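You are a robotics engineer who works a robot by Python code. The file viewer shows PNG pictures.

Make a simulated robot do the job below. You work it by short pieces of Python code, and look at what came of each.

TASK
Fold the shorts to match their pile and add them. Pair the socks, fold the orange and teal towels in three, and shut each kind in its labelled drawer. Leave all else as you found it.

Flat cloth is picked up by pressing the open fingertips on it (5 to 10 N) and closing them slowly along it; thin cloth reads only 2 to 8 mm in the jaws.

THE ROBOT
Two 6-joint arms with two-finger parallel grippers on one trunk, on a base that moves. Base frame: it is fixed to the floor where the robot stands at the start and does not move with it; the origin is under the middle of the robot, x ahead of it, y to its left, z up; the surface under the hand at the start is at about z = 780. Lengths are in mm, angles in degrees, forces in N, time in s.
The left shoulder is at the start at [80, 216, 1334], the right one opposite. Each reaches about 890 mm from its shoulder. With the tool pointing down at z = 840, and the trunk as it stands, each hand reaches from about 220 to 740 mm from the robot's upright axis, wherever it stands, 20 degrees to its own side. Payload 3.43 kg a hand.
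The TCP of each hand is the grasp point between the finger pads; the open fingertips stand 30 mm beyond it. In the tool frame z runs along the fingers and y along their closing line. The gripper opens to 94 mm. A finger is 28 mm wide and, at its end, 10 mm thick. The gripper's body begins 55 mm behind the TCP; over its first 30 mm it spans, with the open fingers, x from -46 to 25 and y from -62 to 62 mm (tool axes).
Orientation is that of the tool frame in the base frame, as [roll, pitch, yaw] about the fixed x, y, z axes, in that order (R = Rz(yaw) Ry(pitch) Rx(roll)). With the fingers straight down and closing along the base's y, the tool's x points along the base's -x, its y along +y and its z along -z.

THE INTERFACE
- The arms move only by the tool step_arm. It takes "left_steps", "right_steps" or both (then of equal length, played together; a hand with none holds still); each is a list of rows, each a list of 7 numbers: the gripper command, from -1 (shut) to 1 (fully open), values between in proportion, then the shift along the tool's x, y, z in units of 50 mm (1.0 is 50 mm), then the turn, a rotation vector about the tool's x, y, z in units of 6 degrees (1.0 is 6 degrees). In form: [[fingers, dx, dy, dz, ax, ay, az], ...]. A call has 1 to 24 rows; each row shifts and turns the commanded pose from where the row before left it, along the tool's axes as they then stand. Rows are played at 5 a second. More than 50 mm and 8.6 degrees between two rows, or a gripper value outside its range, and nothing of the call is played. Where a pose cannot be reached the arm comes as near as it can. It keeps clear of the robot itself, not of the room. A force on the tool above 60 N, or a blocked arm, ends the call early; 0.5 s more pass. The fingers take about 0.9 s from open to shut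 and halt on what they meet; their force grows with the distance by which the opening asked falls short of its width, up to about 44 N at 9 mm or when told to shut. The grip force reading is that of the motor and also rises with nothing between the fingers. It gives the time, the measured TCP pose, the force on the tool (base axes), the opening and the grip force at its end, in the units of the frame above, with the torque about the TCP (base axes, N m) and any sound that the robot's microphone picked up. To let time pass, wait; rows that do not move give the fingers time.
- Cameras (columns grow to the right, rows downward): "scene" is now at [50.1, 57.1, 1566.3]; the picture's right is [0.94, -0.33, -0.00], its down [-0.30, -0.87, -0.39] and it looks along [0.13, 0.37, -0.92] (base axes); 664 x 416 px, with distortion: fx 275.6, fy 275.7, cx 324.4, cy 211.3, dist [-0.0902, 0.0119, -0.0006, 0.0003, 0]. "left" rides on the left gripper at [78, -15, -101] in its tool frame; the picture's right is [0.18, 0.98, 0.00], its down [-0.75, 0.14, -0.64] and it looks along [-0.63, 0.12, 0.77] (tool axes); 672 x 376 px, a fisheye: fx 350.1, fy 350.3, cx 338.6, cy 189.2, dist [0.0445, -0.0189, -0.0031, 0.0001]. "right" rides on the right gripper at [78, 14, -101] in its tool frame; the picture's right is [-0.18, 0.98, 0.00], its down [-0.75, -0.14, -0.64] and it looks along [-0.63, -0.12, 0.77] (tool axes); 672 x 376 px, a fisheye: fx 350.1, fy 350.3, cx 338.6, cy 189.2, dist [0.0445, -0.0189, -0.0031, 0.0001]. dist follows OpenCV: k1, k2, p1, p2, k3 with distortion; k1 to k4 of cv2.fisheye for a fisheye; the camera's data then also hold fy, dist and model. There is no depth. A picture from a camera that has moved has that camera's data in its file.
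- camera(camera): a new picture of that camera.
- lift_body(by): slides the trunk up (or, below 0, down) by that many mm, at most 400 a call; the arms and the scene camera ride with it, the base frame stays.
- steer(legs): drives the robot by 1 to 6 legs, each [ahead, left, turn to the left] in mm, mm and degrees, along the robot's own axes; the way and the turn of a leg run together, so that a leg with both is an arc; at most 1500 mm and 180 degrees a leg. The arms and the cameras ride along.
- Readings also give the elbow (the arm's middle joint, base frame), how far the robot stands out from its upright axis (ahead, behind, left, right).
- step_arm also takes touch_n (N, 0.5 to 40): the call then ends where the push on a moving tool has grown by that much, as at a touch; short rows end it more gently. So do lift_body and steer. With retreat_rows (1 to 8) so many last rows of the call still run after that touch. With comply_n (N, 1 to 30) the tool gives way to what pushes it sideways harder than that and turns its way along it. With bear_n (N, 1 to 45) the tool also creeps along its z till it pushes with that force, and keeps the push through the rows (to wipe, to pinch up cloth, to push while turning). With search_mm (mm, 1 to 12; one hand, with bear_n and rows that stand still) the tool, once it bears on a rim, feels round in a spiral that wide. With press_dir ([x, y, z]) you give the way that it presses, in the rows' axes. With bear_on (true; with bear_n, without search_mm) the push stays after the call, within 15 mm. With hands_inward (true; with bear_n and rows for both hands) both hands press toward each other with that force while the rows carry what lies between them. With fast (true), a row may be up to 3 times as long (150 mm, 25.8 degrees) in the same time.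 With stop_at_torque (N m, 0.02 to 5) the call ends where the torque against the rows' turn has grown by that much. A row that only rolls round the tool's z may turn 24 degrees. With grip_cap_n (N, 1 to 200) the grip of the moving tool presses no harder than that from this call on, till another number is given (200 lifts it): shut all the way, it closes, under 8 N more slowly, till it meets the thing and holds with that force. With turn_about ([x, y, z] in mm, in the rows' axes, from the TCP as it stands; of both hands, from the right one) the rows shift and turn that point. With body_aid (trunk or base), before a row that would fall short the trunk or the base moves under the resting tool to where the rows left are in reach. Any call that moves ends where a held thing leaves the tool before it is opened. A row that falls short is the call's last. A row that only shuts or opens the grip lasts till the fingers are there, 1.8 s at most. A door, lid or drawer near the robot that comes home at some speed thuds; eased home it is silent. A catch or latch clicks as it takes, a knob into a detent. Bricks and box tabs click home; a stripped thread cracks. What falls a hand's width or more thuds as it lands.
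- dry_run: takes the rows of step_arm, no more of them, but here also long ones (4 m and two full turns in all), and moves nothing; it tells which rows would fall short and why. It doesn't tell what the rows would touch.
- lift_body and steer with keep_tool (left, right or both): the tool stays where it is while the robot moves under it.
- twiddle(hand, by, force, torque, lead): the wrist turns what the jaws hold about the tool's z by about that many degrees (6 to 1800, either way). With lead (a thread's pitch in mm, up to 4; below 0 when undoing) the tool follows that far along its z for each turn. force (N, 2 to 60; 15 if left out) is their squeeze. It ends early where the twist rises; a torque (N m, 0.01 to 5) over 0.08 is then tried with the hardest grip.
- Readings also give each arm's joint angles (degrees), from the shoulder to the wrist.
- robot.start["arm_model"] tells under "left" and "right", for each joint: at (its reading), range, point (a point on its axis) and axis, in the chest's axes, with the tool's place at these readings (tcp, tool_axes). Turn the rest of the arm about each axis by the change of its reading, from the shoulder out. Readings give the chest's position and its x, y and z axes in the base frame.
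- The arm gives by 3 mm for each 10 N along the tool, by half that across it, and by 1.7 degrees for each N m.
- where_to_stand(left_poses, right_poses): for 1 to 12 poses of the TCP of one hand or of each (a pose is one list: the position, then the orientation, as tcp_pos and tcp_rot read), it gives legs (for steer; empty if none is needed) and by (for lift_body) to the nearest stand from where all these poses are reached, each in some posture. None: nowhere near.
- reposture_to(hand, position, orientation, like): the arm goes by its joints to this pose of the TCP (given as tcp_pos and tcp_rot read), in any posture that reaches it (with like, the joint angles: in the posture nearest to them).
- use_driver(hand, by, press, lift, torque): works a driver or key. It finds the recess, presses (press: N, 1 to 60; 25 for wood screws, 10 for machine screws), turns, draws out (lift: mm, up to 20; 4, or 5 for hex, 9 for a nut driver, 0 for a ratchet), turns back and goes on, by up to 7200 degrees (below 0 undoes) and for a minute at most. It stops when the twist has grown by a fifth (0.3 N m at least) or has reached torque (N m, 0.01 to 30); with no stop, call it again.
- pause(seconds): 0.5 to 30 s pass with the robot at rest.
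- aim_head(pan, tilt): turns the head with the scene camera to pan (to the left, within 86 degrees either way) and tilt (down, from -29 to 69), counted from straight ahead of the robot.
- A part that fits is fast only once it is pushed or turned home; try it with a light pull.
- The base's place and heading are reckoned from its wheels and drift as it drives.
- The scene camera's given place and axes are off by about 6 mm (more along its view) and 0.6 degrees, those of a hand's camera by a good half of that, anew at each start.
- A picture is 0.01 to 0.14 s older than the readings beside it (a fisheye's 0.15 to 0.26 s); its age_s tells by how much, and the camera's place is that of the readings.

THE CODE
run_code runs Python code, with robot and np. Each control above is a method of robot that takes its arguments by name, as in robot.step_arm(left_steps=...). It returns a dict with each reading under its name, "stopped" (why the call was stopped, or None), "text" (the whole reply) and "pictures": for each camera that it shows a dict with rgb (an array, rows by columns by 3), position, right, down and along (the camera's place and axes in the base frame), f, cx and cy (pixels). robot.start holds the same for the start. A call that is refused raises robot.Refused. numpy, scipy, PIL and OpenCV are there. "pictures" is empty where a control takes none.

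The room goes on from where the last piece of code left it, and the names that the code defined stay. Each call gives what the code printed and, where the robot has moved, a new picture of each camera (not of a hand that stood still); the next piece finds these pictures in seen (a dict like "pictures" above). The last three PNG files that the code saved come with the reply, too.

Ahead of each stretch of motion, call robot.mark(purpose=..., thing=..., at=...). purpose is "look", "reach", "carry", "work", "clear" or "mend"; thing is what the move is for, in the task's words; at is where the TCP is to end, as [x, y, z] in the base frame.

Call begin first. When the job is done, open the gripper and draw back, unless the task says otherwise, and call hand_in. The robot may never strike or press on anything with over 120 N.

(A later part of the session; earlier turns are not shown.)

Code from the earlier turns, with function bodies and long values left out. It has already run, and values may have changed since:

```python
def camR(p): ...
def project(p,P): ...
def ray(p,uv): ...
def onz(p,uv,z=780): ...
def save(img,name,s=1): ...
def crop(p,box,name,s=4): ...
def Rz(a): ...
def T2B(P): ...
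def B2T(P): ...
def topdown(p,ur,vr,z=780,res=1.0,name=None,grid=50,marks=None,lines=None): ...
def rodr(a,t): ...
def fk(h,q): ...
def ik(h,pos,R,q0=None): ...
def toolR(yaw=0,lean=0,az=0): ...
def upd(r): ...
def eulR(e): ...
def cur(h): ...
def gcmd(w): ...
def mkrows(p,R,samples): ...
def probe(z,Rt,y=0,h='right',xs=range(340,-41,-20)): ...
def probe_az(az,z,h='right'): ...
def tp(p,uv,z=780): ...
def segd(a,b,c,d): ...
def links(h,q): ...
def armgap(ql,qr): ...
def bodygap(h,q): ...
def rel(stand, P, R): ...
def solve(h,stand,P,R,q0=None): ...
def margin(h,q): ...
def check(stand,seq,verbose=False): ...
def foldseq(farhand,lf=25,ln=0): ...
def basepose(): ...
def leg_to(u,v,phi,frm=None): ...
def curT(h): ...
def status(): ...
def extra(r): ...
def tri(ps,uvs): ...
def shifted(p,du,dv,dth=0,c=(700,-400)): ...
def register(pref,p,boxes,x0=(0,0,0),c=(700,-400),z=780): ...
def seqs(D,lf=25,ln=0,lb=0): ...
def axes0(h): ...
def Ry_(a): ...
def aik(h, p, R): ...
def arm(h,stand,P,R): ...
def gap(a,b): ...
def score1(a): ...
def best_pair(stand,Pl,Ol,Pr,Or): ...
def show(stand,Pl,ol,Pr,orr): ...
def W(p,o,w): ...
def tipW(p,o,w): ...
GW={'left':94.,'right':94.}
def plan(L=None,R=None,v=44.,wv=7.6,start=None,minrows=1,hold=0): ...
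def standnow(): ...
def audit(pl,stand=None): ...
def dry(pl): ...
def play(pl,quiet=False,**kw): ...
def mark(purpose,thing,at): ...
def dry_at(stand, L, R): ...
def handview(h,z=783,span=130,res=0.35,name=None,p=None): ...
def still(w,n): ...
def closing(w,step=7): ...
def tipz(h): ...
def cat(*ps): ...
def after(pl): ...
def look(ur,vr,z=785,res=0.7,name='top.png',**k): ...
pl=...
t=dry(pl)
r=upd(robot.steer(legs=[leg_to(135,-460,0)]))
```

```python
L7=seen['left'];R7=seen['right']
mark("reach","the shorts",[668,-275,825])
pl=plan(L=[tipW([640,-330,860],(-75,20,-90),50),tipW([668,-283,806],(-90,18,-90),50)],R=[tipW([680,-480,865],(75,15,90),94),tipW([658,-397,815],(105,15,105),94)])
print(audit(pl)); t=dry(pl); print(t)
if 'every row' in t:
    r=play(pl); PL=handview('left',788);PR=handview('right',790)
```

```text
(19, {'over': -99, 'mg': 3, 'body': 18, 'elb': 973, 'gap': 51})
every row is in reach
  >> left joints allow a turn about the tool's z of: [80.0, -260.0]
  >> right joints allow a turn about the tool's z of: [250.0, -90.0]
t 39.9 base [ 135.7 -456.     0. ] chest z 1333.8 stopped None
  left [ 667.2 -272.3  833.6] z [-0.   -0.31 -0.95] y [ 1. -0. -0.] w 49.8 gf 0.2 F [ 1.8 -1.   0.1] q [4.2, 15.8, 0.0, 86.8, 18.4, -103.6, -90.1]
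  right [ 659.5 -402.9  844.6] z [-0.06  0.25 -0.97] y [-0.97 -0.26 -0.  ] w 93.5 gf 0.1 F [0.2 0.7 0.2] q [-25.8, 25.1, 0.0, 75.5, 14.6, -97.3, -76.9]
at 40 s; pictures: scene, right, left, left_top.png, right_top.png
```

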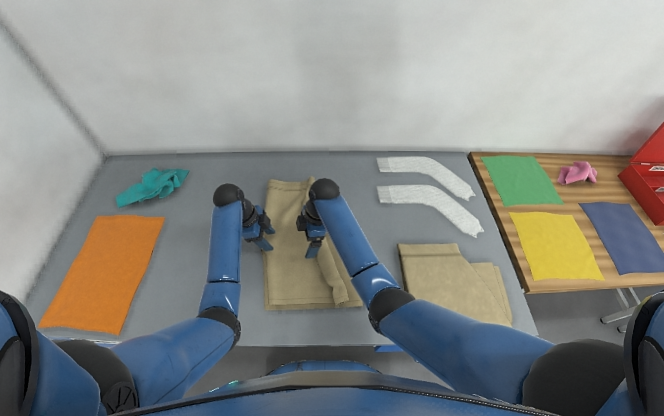

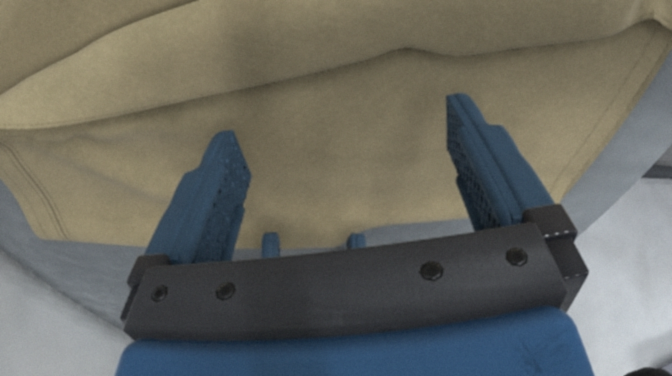

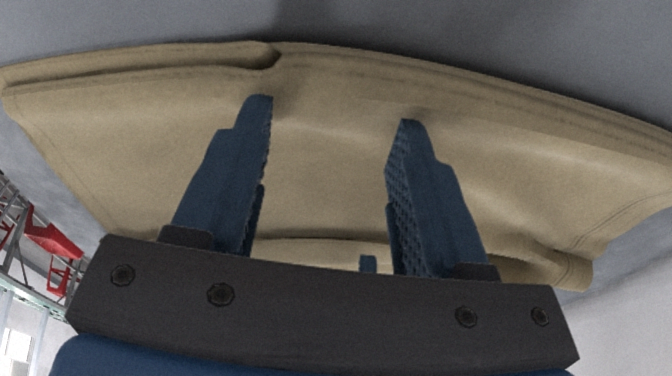

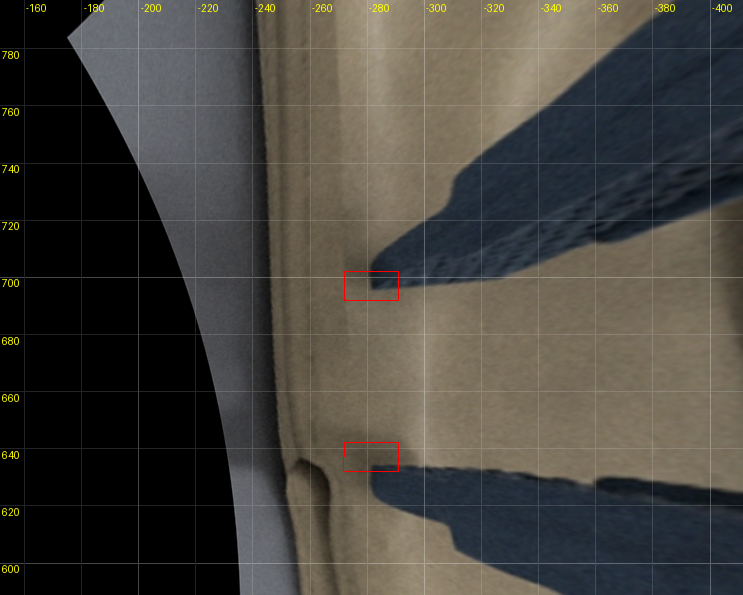

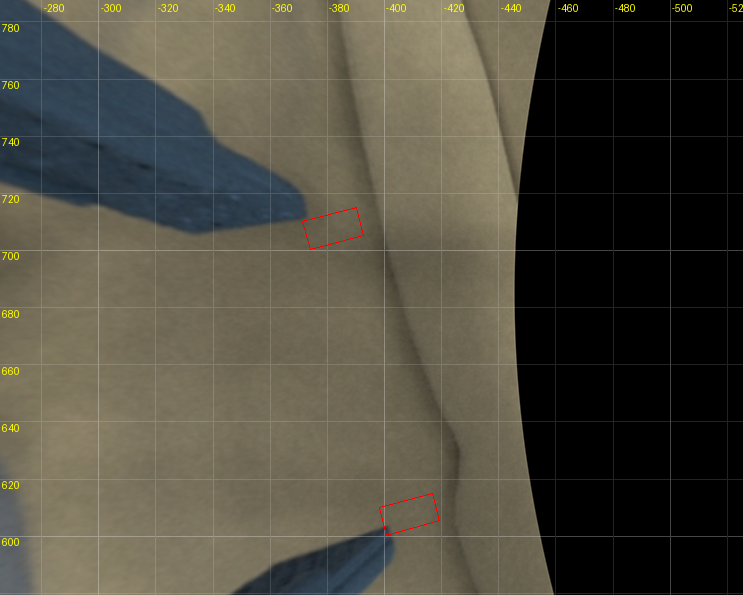

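```python
mark("work","the shorts",[665,-272,818])
pl=plan(L=[tipW([665,-280,794],(-90,18,-90),50)])
r=upd(robot.step_arm(left_steps=pl['left'][0]+still(50,5),bear_n=8,bear_on=True)); extra(r); status(); print(tipz('left'),tipz('right'))
```

```text
>> left joints allow a turn about the tool's z of: [80.0, -260.0]
t 41.5 base [ 135.7 -455.8    0. ] chest z 1333.9 stopped None
  left [ 665.3 -273.6  816.5] z [ 0.01 -0.31 -0.95] y [1.   0.01 0.  ] w 49.8 gf 0.1 F [-0.5  1.1  7.3] q [4.2, 15.1, 0.0, 84.6, 18.4, -100.2, -90.7]
  right [ 658.6 -403.1  845. ] z [-0.06  0.25 -0.97] y [-0.97 -0.26 -0.  ] w 93.5 gf 0.1 F [0.  0.6 0.3] q [-25.7, 25.0, 0.0, 75.4, 14.6, -97.2, -76.9]
[ 665.5 -283.   788. ] [ 656.7 -395.7  816. ]
at 42 s; pictures: scene, left
```

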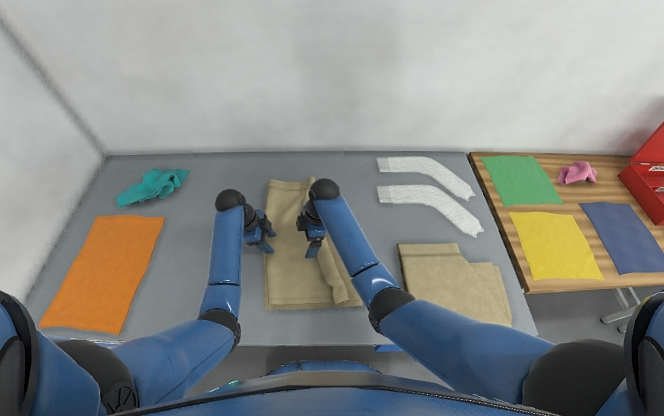

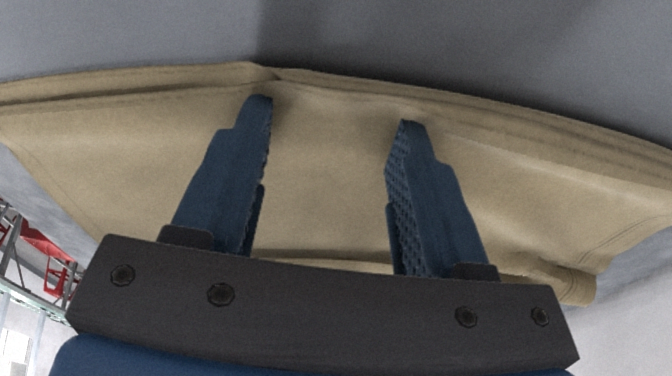

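```python
mark("work","the shorts",[690,-545,845])
o=(105,15,105)
p1=plan(R=[tipW([656,-392,788.5],o,94)],v=15)
p2=plan(R=[tipW([690,-535,787.5],o,94)],v=18,start=after(p1))
pl=cat(p1,p2)
print(audit(pl)); t=dry(pl); print(t)
if 'every row' in t:
    r=play(pl); print(tipz('right')); S8=look((400,1020),(-700,-100))
```

```text
(13, {'over': -85, 'mg': 17, 'body': 79, 'elb': 1014, 'gap': 46})
every row is in reach
  >> right joints allow a turn about the tool's z of: [260.0, -70.0]
t 45.3 base [ 135.7 -456.     0. ] chest z 1333.9 stopped None
  left [ 665.4 -274.4  816.4] z [ 0.01 -0.31 -0.95] y [1.   0.   0.01] w 49.8 gf 0.0 F [ 0.2 -0.4  9.1] q [4.1, 15.1, 0.0, 84.7, 18.5, -100.1, -90.7]
  right [ 693.3 -543.2  815.8] z [-0.07  0.25 -0.97] y [-0.97 -0.26  0.  ] w 93.5 gf 0.1 F [-0.1 -0.7  0.7] q [-9.2, 23.5, 0.0, 72.6, 15.1, -97.6, -94.0]
[ 691.2 -535.6  786.8]
at 45 s; pictures: scene, right, top.png
```

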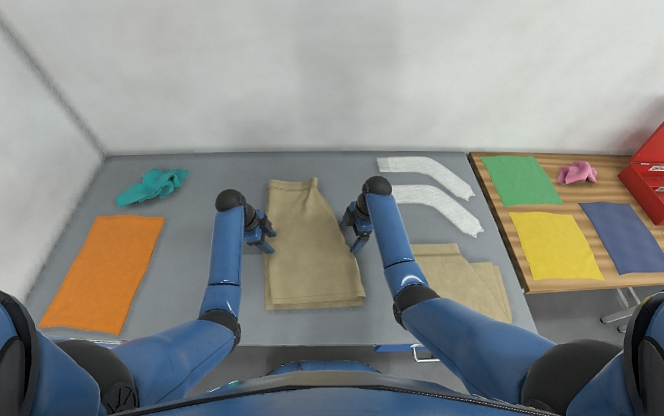

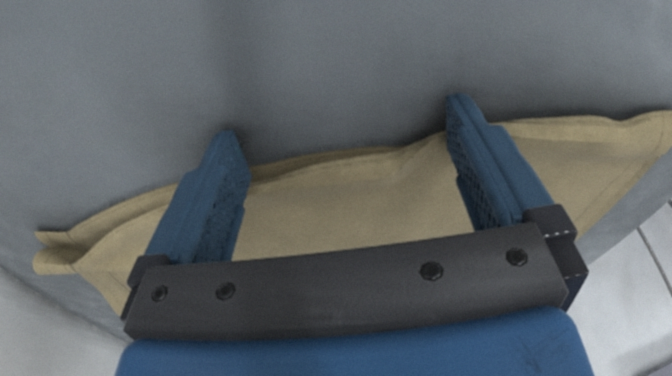

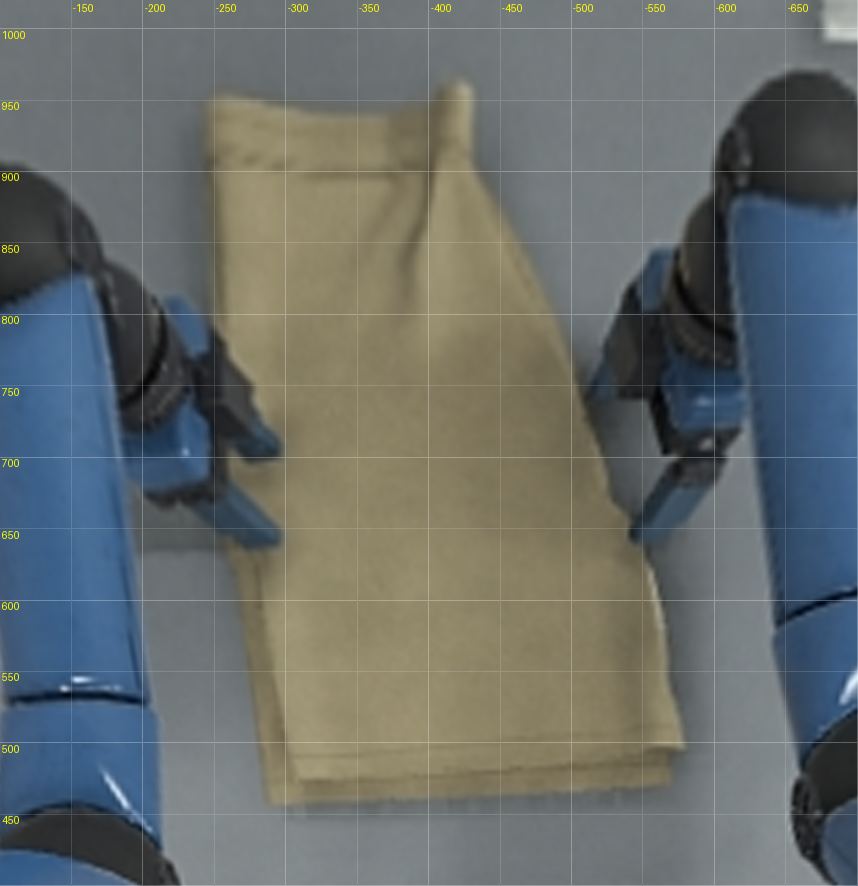

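```python
def closing(w,step=6,n=None):
    n=n or int(np.ceil((w-10)/step))
    ws=list(np.linspace(w,10,n+1)[1:])+[0]
    return [[gcmd(x),0,0,0.002,0,0,0] for x in ws]+[[-1,0,0,0,0,0,0]]
mark("reach","the shorts",[671,-500,817])
o=(93,15,93)
pl=plan(R=[tipW([685,-530,806],(101,15,101),80),tipW([673,-498,806],o,56),tipW([671,-493,792],o,56)],v=25)
print(audit(pl)); t=dry(pl); print(t)
r=play(pl,quiet=True)
r=upd(robot.step_arm(left_steps=still(50,3)+closing(50,n=8),right_steps=still(56,3)+closing(56,n=8),bear_n=9)); extra(r); GW.update(left=0,right=0); status(); print(tipz('left'),tipz('right'))
S9=look((380,1020),(-1100,-150))
```

```text
(4, {'over': -105, 'mg': 14, 'body': 88, 'elb': 1003, 'gap': 147})
every row is in reach
  >> right joints allow a turn about the tool's z of: [240.0, -90.0]
  >> left joints allow a turn about the tool's z of: [80.0, -260.0]
  >> right joints allow a turn about the tool's z of: [240.0, -90.0]
t 50.2 base [ 135.8 -455.9    0. ] chest z 1333.9 stopped None
  left [ 665.7 -275.5  816.7] z [ 0.01 -0.31 -0.95] y [1.   0.01 0.01] w 6.2 gf 27.0 F [ 1.3 -3.9 10.9] q [3.9, 15.2, 0.0, 84.5, 18.4, -99.9, -90.4]
  right [ 671.8 -498.   817. ] z [-0.01  0.27 -0.96] y [-1.   -0.05 -0.01] w 10.1 gf 41.0 F [1.  1.3 9.9] q [-14.8, 19.3, 0.0, 79.1, 15.2, -94.7, -76.4]
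[ 666.  -284.9  788.2] [ 671.6 -490.   788.1]
at 50 s; pictures: scene, right, left, top.png
```

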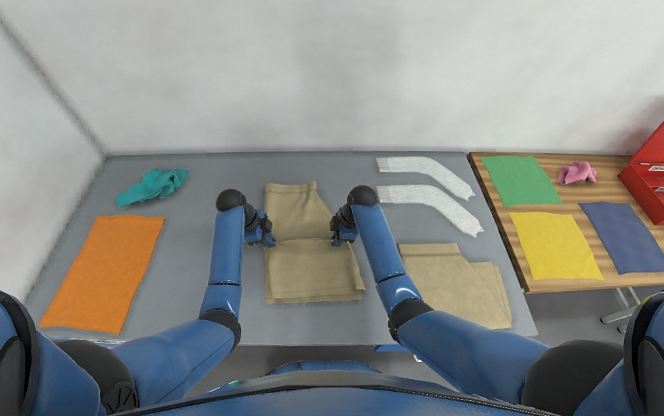

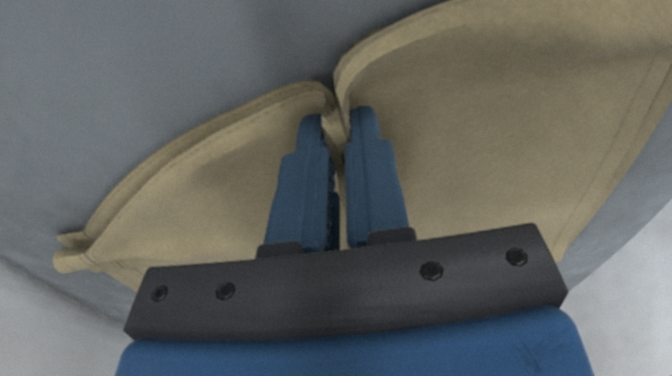

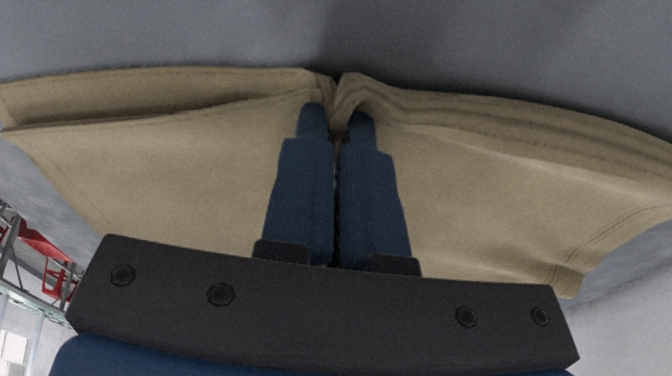

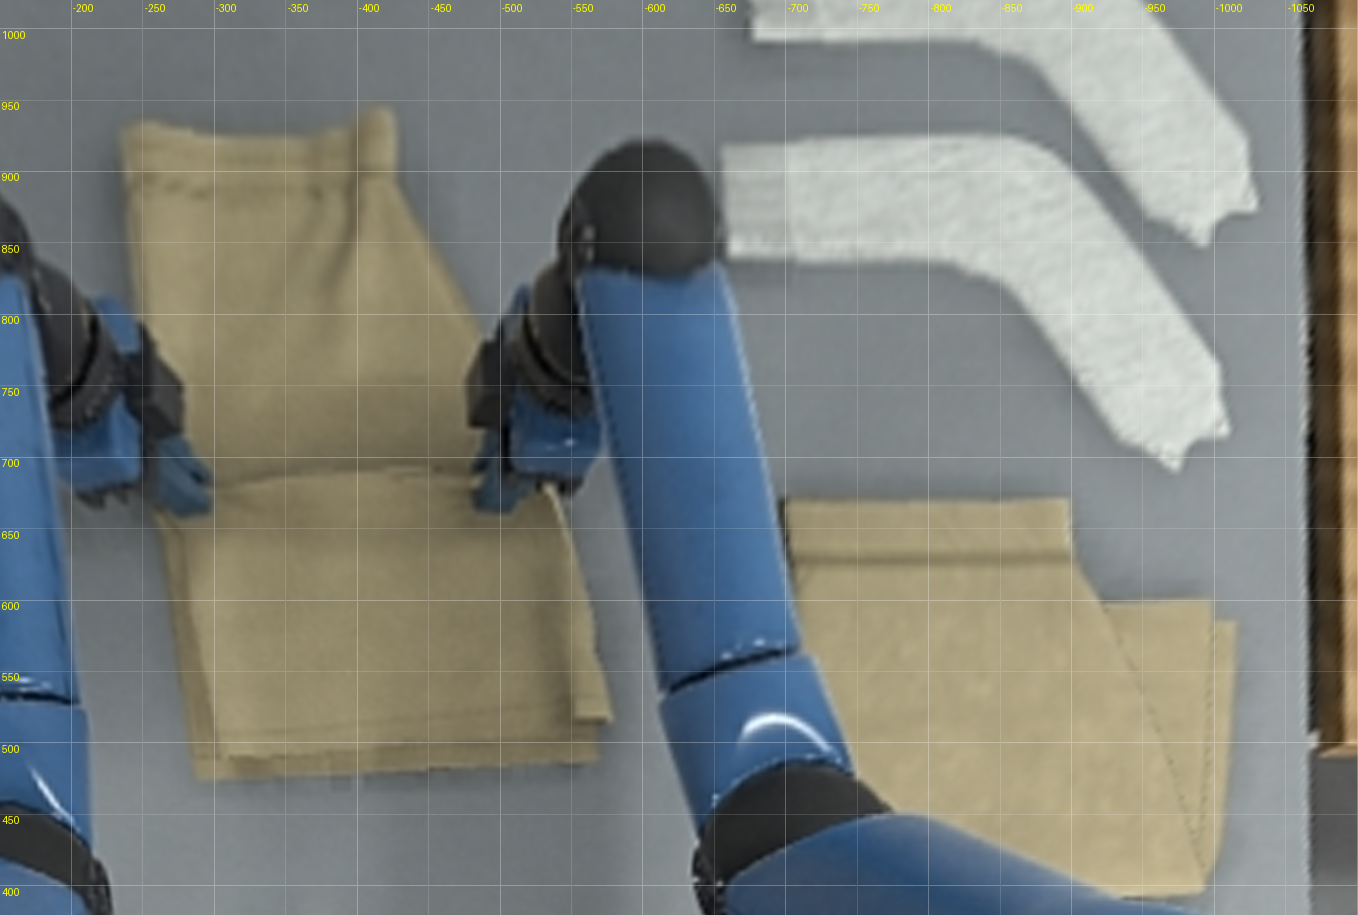

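```python
def comp(yaw,fw,side):
    # yaw about the vertical, lean sideways (to +v), then lean forward (to +u)
    return rodr([0,-1,0],np.radians(fw))@toolR(yaw,side,90)
P=(50,-790,0,1334)
for ut,z,fw in((700,1065,35),(560,950,38),(413,816,40),(370,870,40)):
    Rl=comp(-90,fw,-10);Rr=comp(90,fw,10)
    a=arm('left',P,np.array([ut,-737,z])-Rl[:,2]*30,Rl);b=arm('right',P,np.array([ut,-943,z])-Rr[:,2]*30,Rr)
    print(ut,[(x['q'].round().astype(int).tolist(),int(x['over']),int(x['mg']),int(x['body']),int(x['elb'])) for x in(a,b)],int(gap(a,b)))
mark("carry","the shorts",[700,-400,1105])
pl=plan(L=[tipW([672,-285,900],comp(-90,12,-14),0),tipW([715,-310,1020],comp(-90,28,-10),0),tipW([765,-400,1085],comp(-90,36,-10),0)],
        R=[tipW([676,-491,900],comp(92,12,12),0),tipW([717,-516,1020],comp(90,28,10),0),tipW([765,-606,1085],comp(90,36,10),0)],v=36)
print(audit(pl)); t=dry(pl); print(t)
```

```text
700 [([-16, 31, 0, 108, 1, -102, -77], -223, 12, 119, 1040), ([-3, 29, 0, 112, 9, -105, -85], -238, 10, 142, 1033)] 125
560 [([-23, 0, 0, 127, -4, -88, -72], -312, 20, 40, 971), ([-4, -4, 0, 131, 7, -89, -87], -332, 16, 43, 970)] 125
413 [([-42, -28, 0, 124, -20, -60, -47], -298, 22, 33, 997), ([-9, -36, 0, 128, 5, -51, -86], -317, 19, 46, 1018)] 125
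370 [([-53, -33, 0, 136, -25, -71, -39], -359, 10, 13, 1009), ([-13, -44, 0, 141, 2, -55, -81], -382, 6, 48, 1048)] 125
(11, {'over': -131, 'mg': 3, 'body': 75, 'elb': 989, 'gap': 124})
every row is in reach
at 50 s; pictures: scene
```

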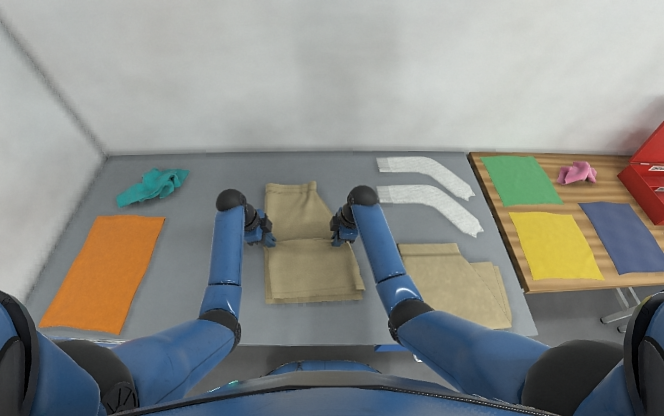

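```python
pl=plan(L=[tipW([676,-285,915],comp(-90,14,-14),0)],R=[tipW([680,-490,915],comp(92,14,12),0)],v=30)
r=play(pl)
```

```text
>> left joints allow a turn about the tool's z of: [80.0, -260.0]
  >> right joints allow a turn about the tool's z of: [240.0, -100.0]
t 52.5 base [ 135.7 -456.     0. ] chest z 1333.8 stopped None
  left [ 669.  -277.5  936.8] z [ 0.23 -0.25 -0.94] y [ 0.97 -0.01  0.24] w 5.2 gf 43.4 F [-1.6 -0.6 -1.4] q [2.3, 13.1, 0.0, 109.6, 15.9, -109.0, -87.4]
  right [ 673.  -495.7  938.1] z [ 0.23  0.2  -0.95] y [-0.97 -0.04 -0.25] w 9.4 gf 38.2 F [ 0.1  1.7 -0.1] q [-18.5, 16.9, 0.0, 104.8, 7.1, -104.9, -72.6]
at 53 s; pictures: scene, right, left
```

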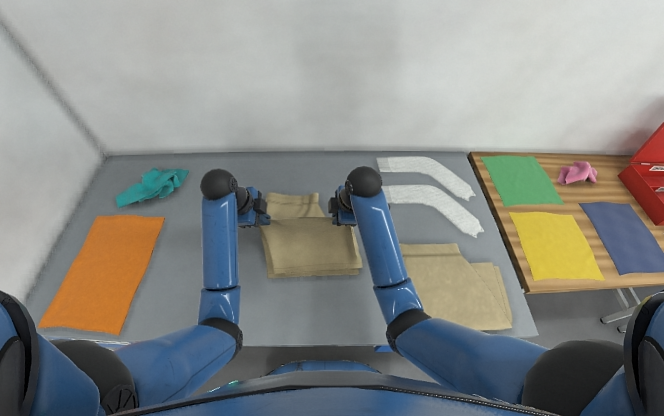

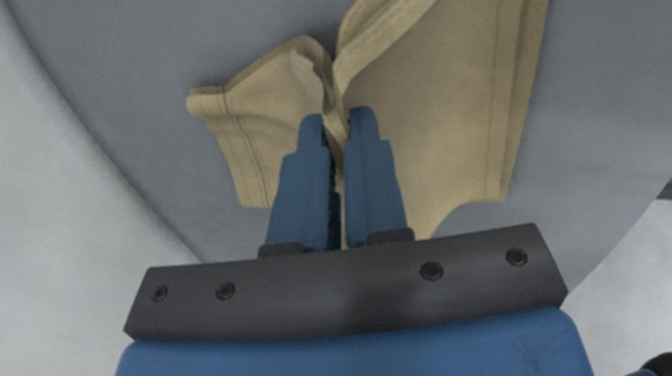

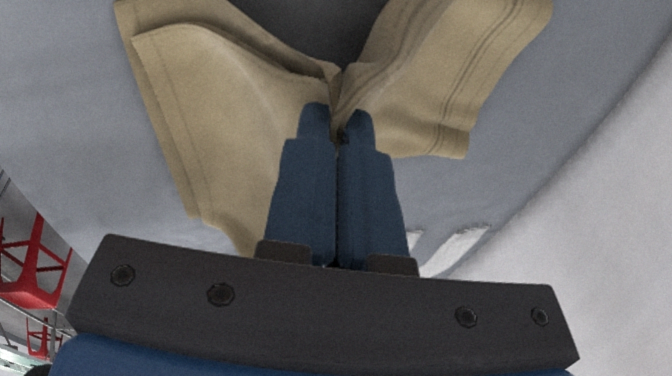

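```python
mark("carry","the shorts",[690,-735,1110])
pl=plan(L=[tipW([715,-305,1030],comp(-90,28,-10),0),tipW([775,-400,1090],comp(-90,37,-10),0)],
        R=[tipW([717,-510,1030],comp(90,28,10),0),tipW([775,-605,1090],comp(90,37,10),0)],v=34)
print(audit(pl)); t=dry(pl); print(t)
if 'every row' in t:
    r=play(pl,quiet=True)
    r=upd(robot.steer(legs=[leg_to(50,-790,0)])); extra(r); status(); print(tipz('left'),tipz('right'))
    S10=look((330,1020),(-1150,-450),z=800)
```

```text
(9, {'over': -219, 'mg': 1, 'body': 76, 'elb': 991, 'gap': 123})
every row is in reach
  >> left joints allow a turn about the tool's z of: [90.0, -250.0]
  >> right joints allow a turn about the tool's z of: [250.0, -80.0]
t 58.7 base [ 5.030e+01 -7.885e+02  1.000e-01] chest z 1333.8 stopped None
  left [ 674.2 -727.2 1113.3] z [ 0.59 -0.17 -0.79] y [ 0.8 -0.   0.6] w 4.9 gf 43.7 F [-0.7 -2.1 -1.2] q [-15.7, 30.9, 0.0, 112.7, 0.3, -105.7, -77.4]
  right [ 673.8 -941.6 1114.2] z [ 0.59  0.17 -0.79] y [-0.8  0.  -0.6] w 9.0 gf 36.1 F [-1.2  0.4 -0.8] q [-3.9, 29.2, 0.0, 116.2, 7.9, -108.0, -84.4]
[ 691.9 -732.3 1089.6] [ 691.5 -936.5 1090.5]
at 59 s; pictures: scene, right, left, top.png
```

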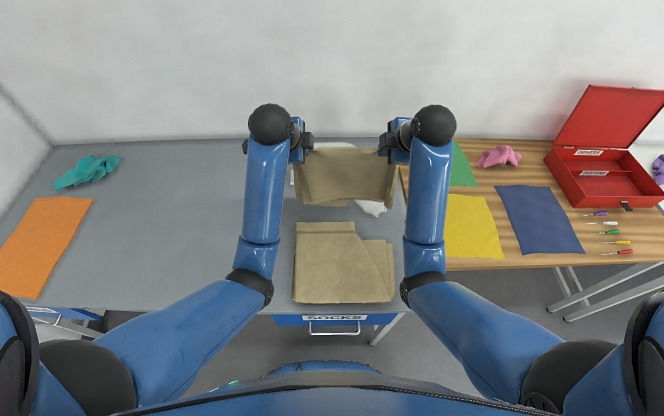

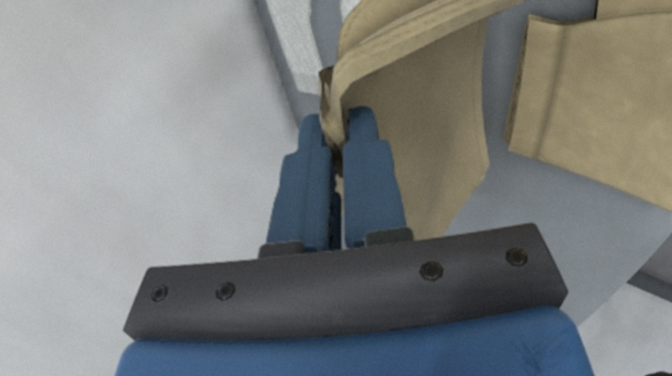

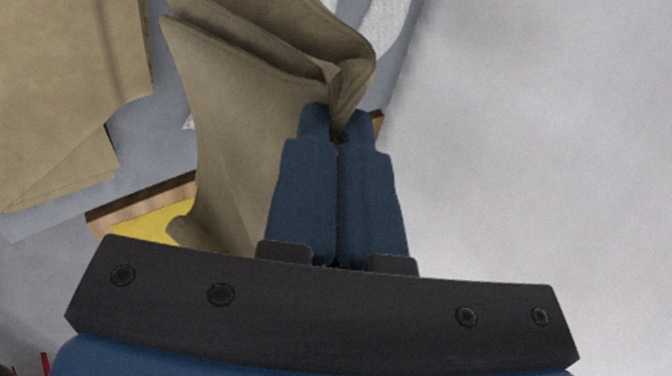

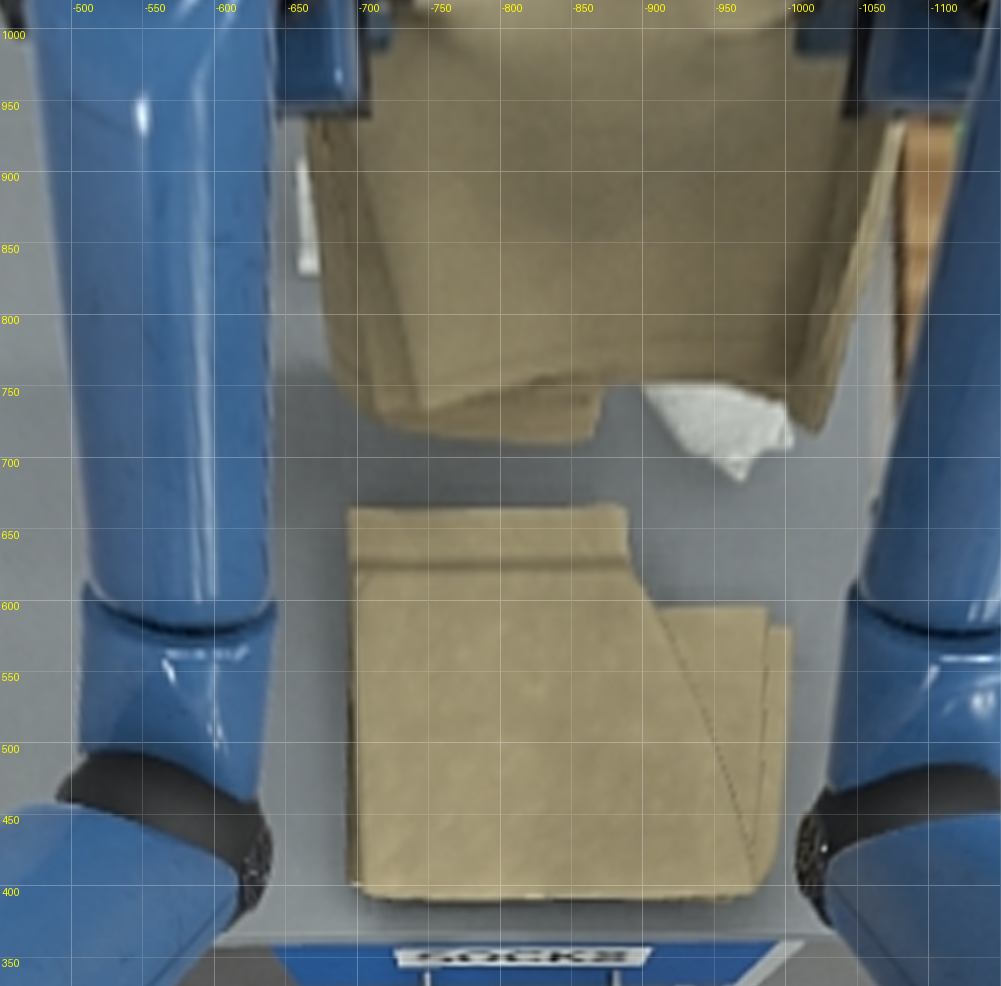

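```python
L10=seen['left'];R10=seen['right']
def px(p,P): return project(p,T2B(P))[0]
print('inner hem corner',tri([S10,L10],[px(S10,[733,-748,800]),np.array((162,16))]))
print('outer hem corner',tri([S10,L10],[px(S10,[718,-1020,800]),np.array((168,228))]))
print('inner hem corner R',tri([S10,R10],[px(S10,[733,-748,800]),np.array((489,170))]))
print('pile waist L',tri([S10,R10],[px(S10,[665,-694,800]),np.array((508,150))]), 'waist R',tri([S10,R10,L10],[px(S10,[666,-888,800]),np.array((530,14)),np.array((151,94))]))
print('pile hem R',tri([S10,L10],[px(S10,[595,-987,800]),np.array((118,165))]))
crop(S10,(280,130,410,230),'hang.png',9)
save(np.hstack([L10['rgb'][:,100:450],R10['rgb'][:,250:600]]),'hands.png',2.2)
```

```text
inner hem corner (array([ 660.41398858, -750.46769535,  894.97279524]), [array([-0.8,  0.8]), array([2.9, 2.7])])
outer hem corner (array([ 620.00028719, -978.52446507,  930.17570851]), [array([-0.7,  1.4]), array([3.5, 1.7])])
inner hem corner R (array([ 657.17766904, -752.12904468,  908.27149661]), [array([-0.4, -1. ]), array([ 2.6, -1.2])])
pile waist L (array([ 656.80694202, -695.59911157,  811.95343301]), [array([0. , 0.1]), array([-0.3,  0.1])]) waist R (array([ 656.12453356, -885.30313874,  804.24539914]), [array([-0.5,  1.8]), array([2.1, 2.1]), array([6.8, 1.9])])
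pile hem R (array([ 586.58727187, -980.77850085,  803.14531762]), [array([-1.4,  1.8]), array([4.4, 2.9])])
at 59 s; pictures: hang.png, hands.png
```

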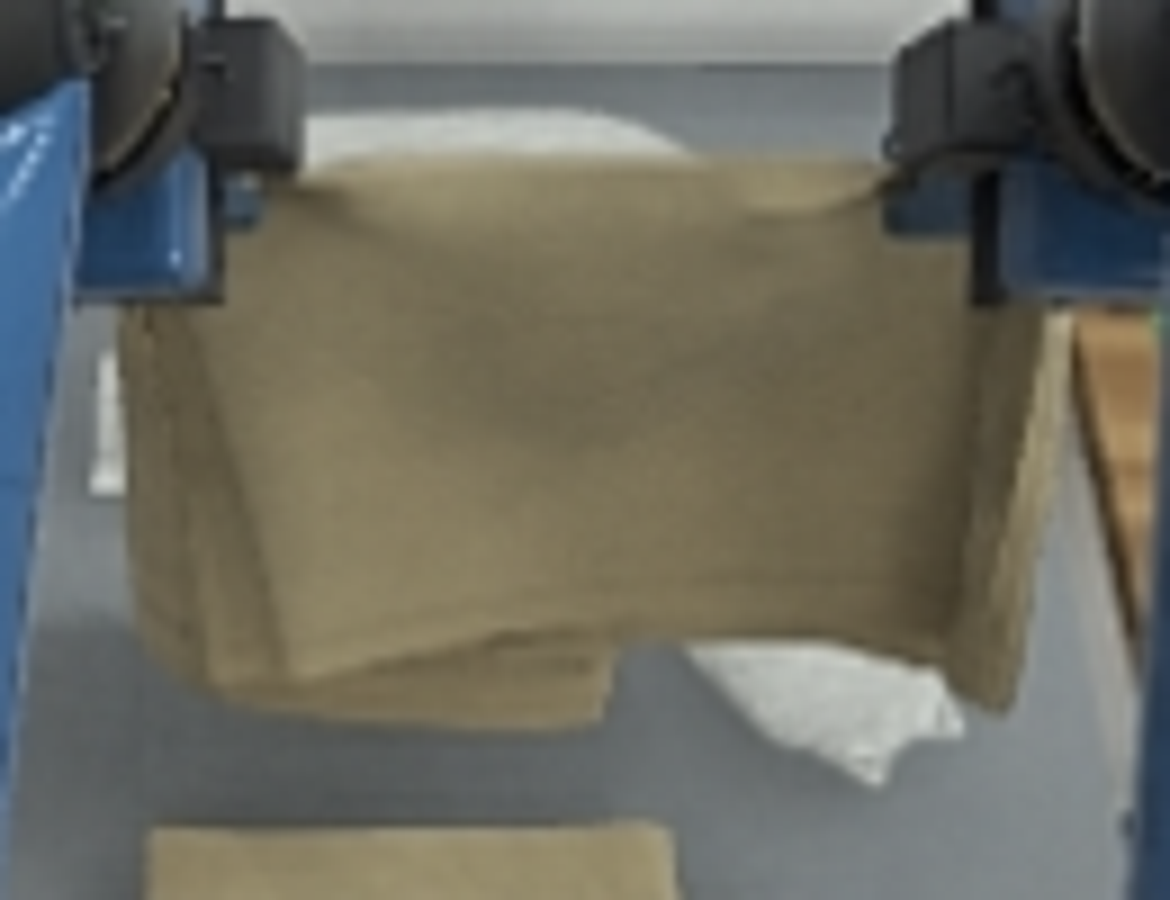

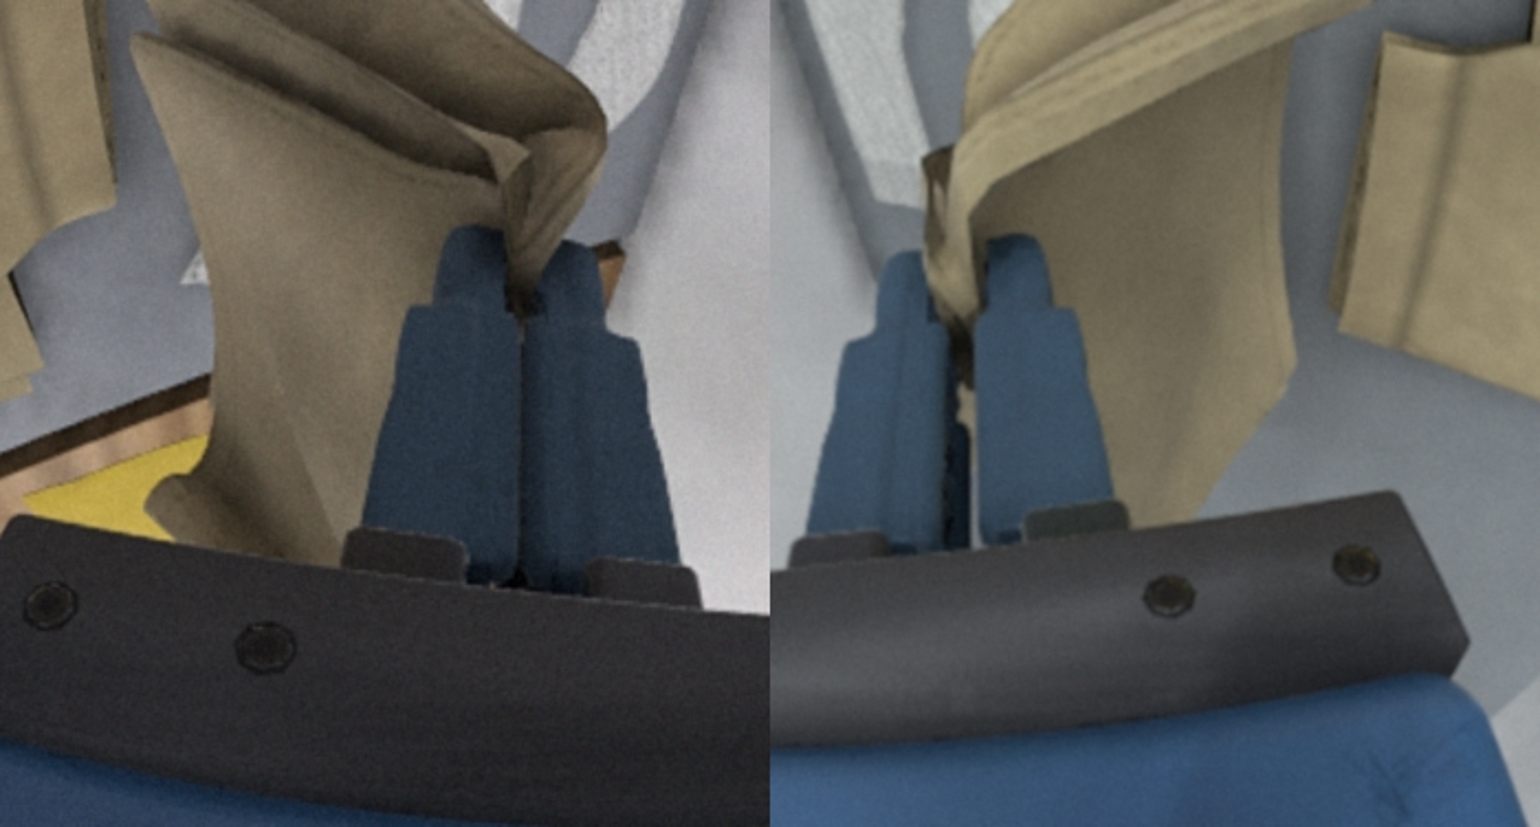

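```python
mark("carry","the shorts",[388,-728,845])
def both(u,dv,z,fw,w=0,sep=207,vl=-731): return tipW([u,vl+dv,z],comp(-90,fw,-10),w),tipW([u,vl+dv-sep,z],comp(90,fw,10),w)
wp=[both(690,-12,1055,37),both(640,-28,990,37),both(525,2,903,38),both(409,0,824,40)]
pl=plan(L=[a for a,b in wp],R=[b for a,b in wp],v=26)
print(audit(pl)); t=dry(pl); print(t)
if 'every row' in t:
    r=play(pl); print(tipz('left'),tipz('right'))
    S11=look((330,820),(-1100,-600),z=815,res=0.6)
```

```text
(17, {'over': -233, 'mg': 9, 'body': 33, 'elb': 969, 'gap': 124})
every row is in reach
  >> left joints allow a turn about the tool's z of: [120.0, -220.0]
  >> right joints allow a turn about the tool's z of: [250.0, -90.0]
t 64.0 base [ 5.040e+01 -7.884e+02  2.000e-01] chest z 1334.0 stopped None
  left [ 390.7 -725.4  848.3] z [ 0.64 -0.18 -0.75] y [ 0.76 -0.    0.65] w 5.2 gf 44.0 F [ 1.3 -2.5  3.1] q [-42.6, -29.8, 0.0, 126.6, -20.4, -60.1, -47.0]
  right [ 389.8 -941.5  847.2] z [ 0.64  0.17 -0.75] y [-0.76  0.   -0.64] w 8.5 gf 33.1 F [1.6 0.7 2.3] q [-12.0, -37.3, 0.0, 130.1, 2.8, -51.7, -82.5]
[ 409.9 -730.8  825.9] [ 408.8 -936.3  824.6]
at 64 s; pictures: scene, right, left, top.png
```

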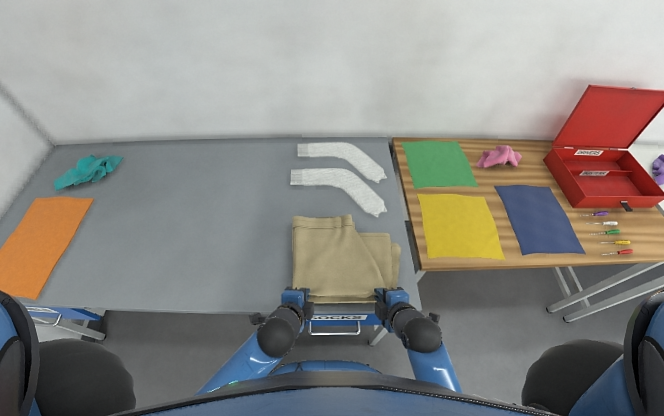

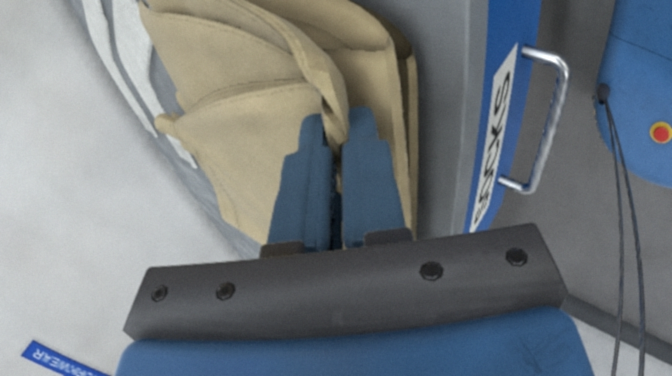

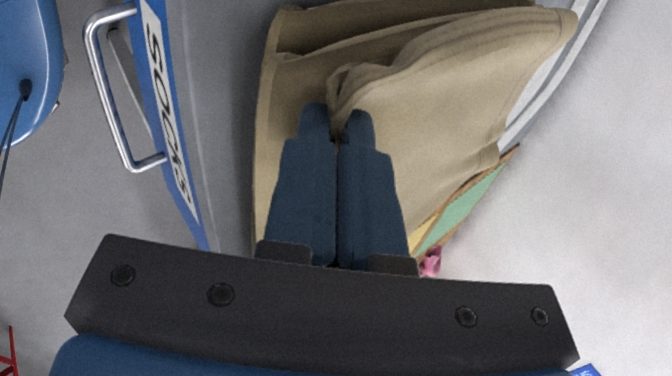

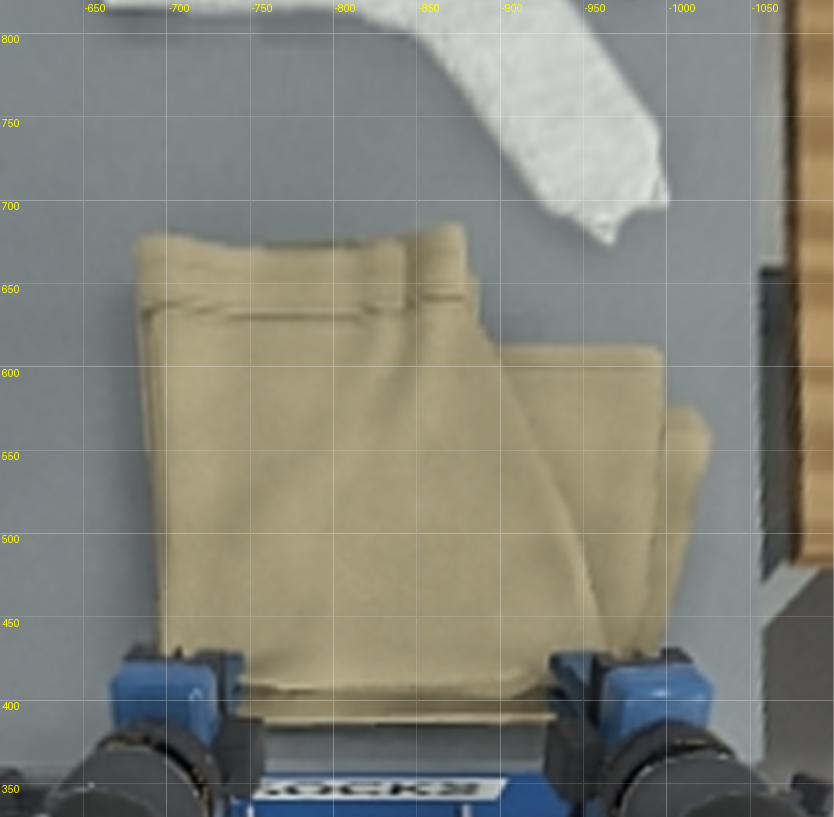

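```python
mark("carry","the shorts",[377,-726,846])
a,b=both(396,-1,823,40)
p1=plan(L=[a],R=[b],v=8)
a,b=both(395,-1,825,40,w=26)
p2=plan(L=[a],R=[b],start=after(p1),minrows=2,hold=2)
wp=[both(374,-1,850,36,w=36),both(385,0,895,28,w=45,sep=230,vl=-720)]
p3=plan(L=[a for a,b in wp],R=[b for a,b in wp],start=after(p2),v=22)
pl=cat(p1,p2,p3)
print(audit(pl)); t=dry(pl); print(t)
if 'every row' in t:
    r=play(p1,quiet=True)
    mark("clear","the shorts",[371,-715,921])
    r=play(cat(p2,p3)); print(tipz('left'),tipz('right'))
    S12=look((330,820),(-1100,-600),z=815,res=0.6)
```

```text
(13, {'over': -309, 'mg': 1, 'body': 24, 'elb': 989, 'gap': 125})
every row is in reach
  >> left joints allow a turn about the tool's z of: [130.0, -210.0]
  >> right joints allow a turn about the tool's z of: [250.0, -90.0]
  >> left joints allow a turn about the tool's z of: [110.0, -230.0]
  >> right joints allow a turn about the tool's z of: [250.0, -80.0]
t 73.7 base [ 5.030e+01 -7.884e+02  2.000e-01] chest z 1333.8 stopped None
  left [ 371.6 -714.2  919.2] z [ 0.45 -0.17 -0.88] y [ 0.89 -0.    0.46] w 43.4 gf 0.0 F [-1.2 -1.5 -0.4] q [-36.4, -25.2, 0.0, 141.7, -7.7, -88.5, -57.7]
  right [ 372.  -955.1  920. ] z [ 0.46  0.18 -0.87] y [-0.88  0.   -0.47] w 43.3 gf 0.0 F [-0.1  0.7 -0.3] q [-5.2, -32.2, 0.0, 145.4, 7.7, -84.7, -86.0]
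[ 385.2 -719.2  892.9] [ 385.8 -949.8  893.9]
at 74 s; pictures: scene, right, left, top.png
```

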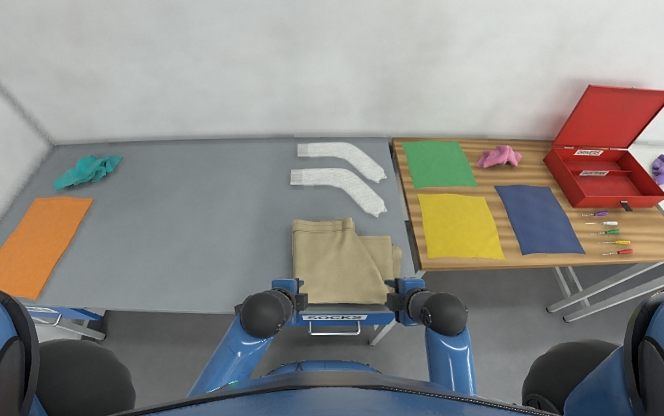

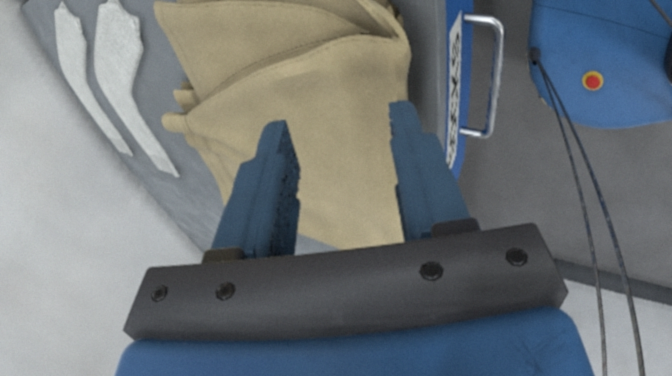

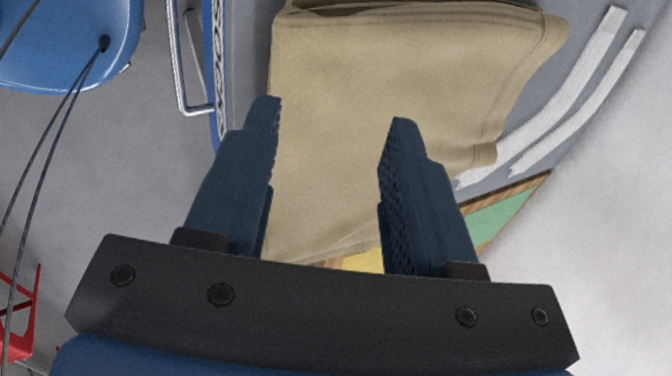

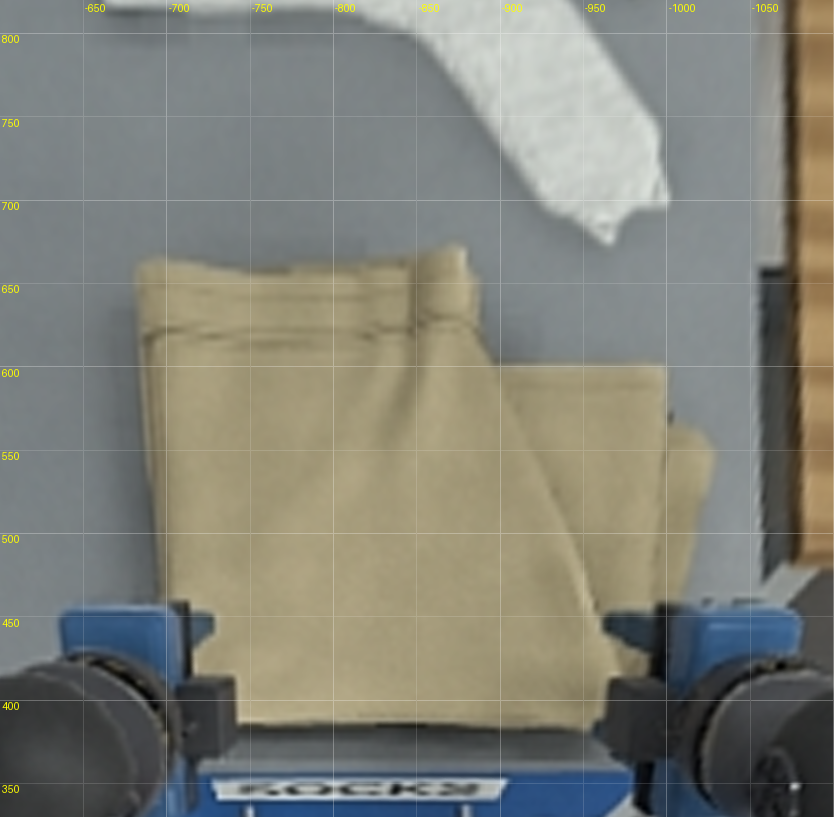

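```python
L12=seen['left'];R12=seen['right']
crop(R12,(130,0,430,200),'a.png',5)
crop(L12,(250,0,600,200),'b.png',4.3)
crop(S12,(280,205,415,315),'c.png',9)
```

```text
at 74 s; pictures: a.png, b.png, c.png
```

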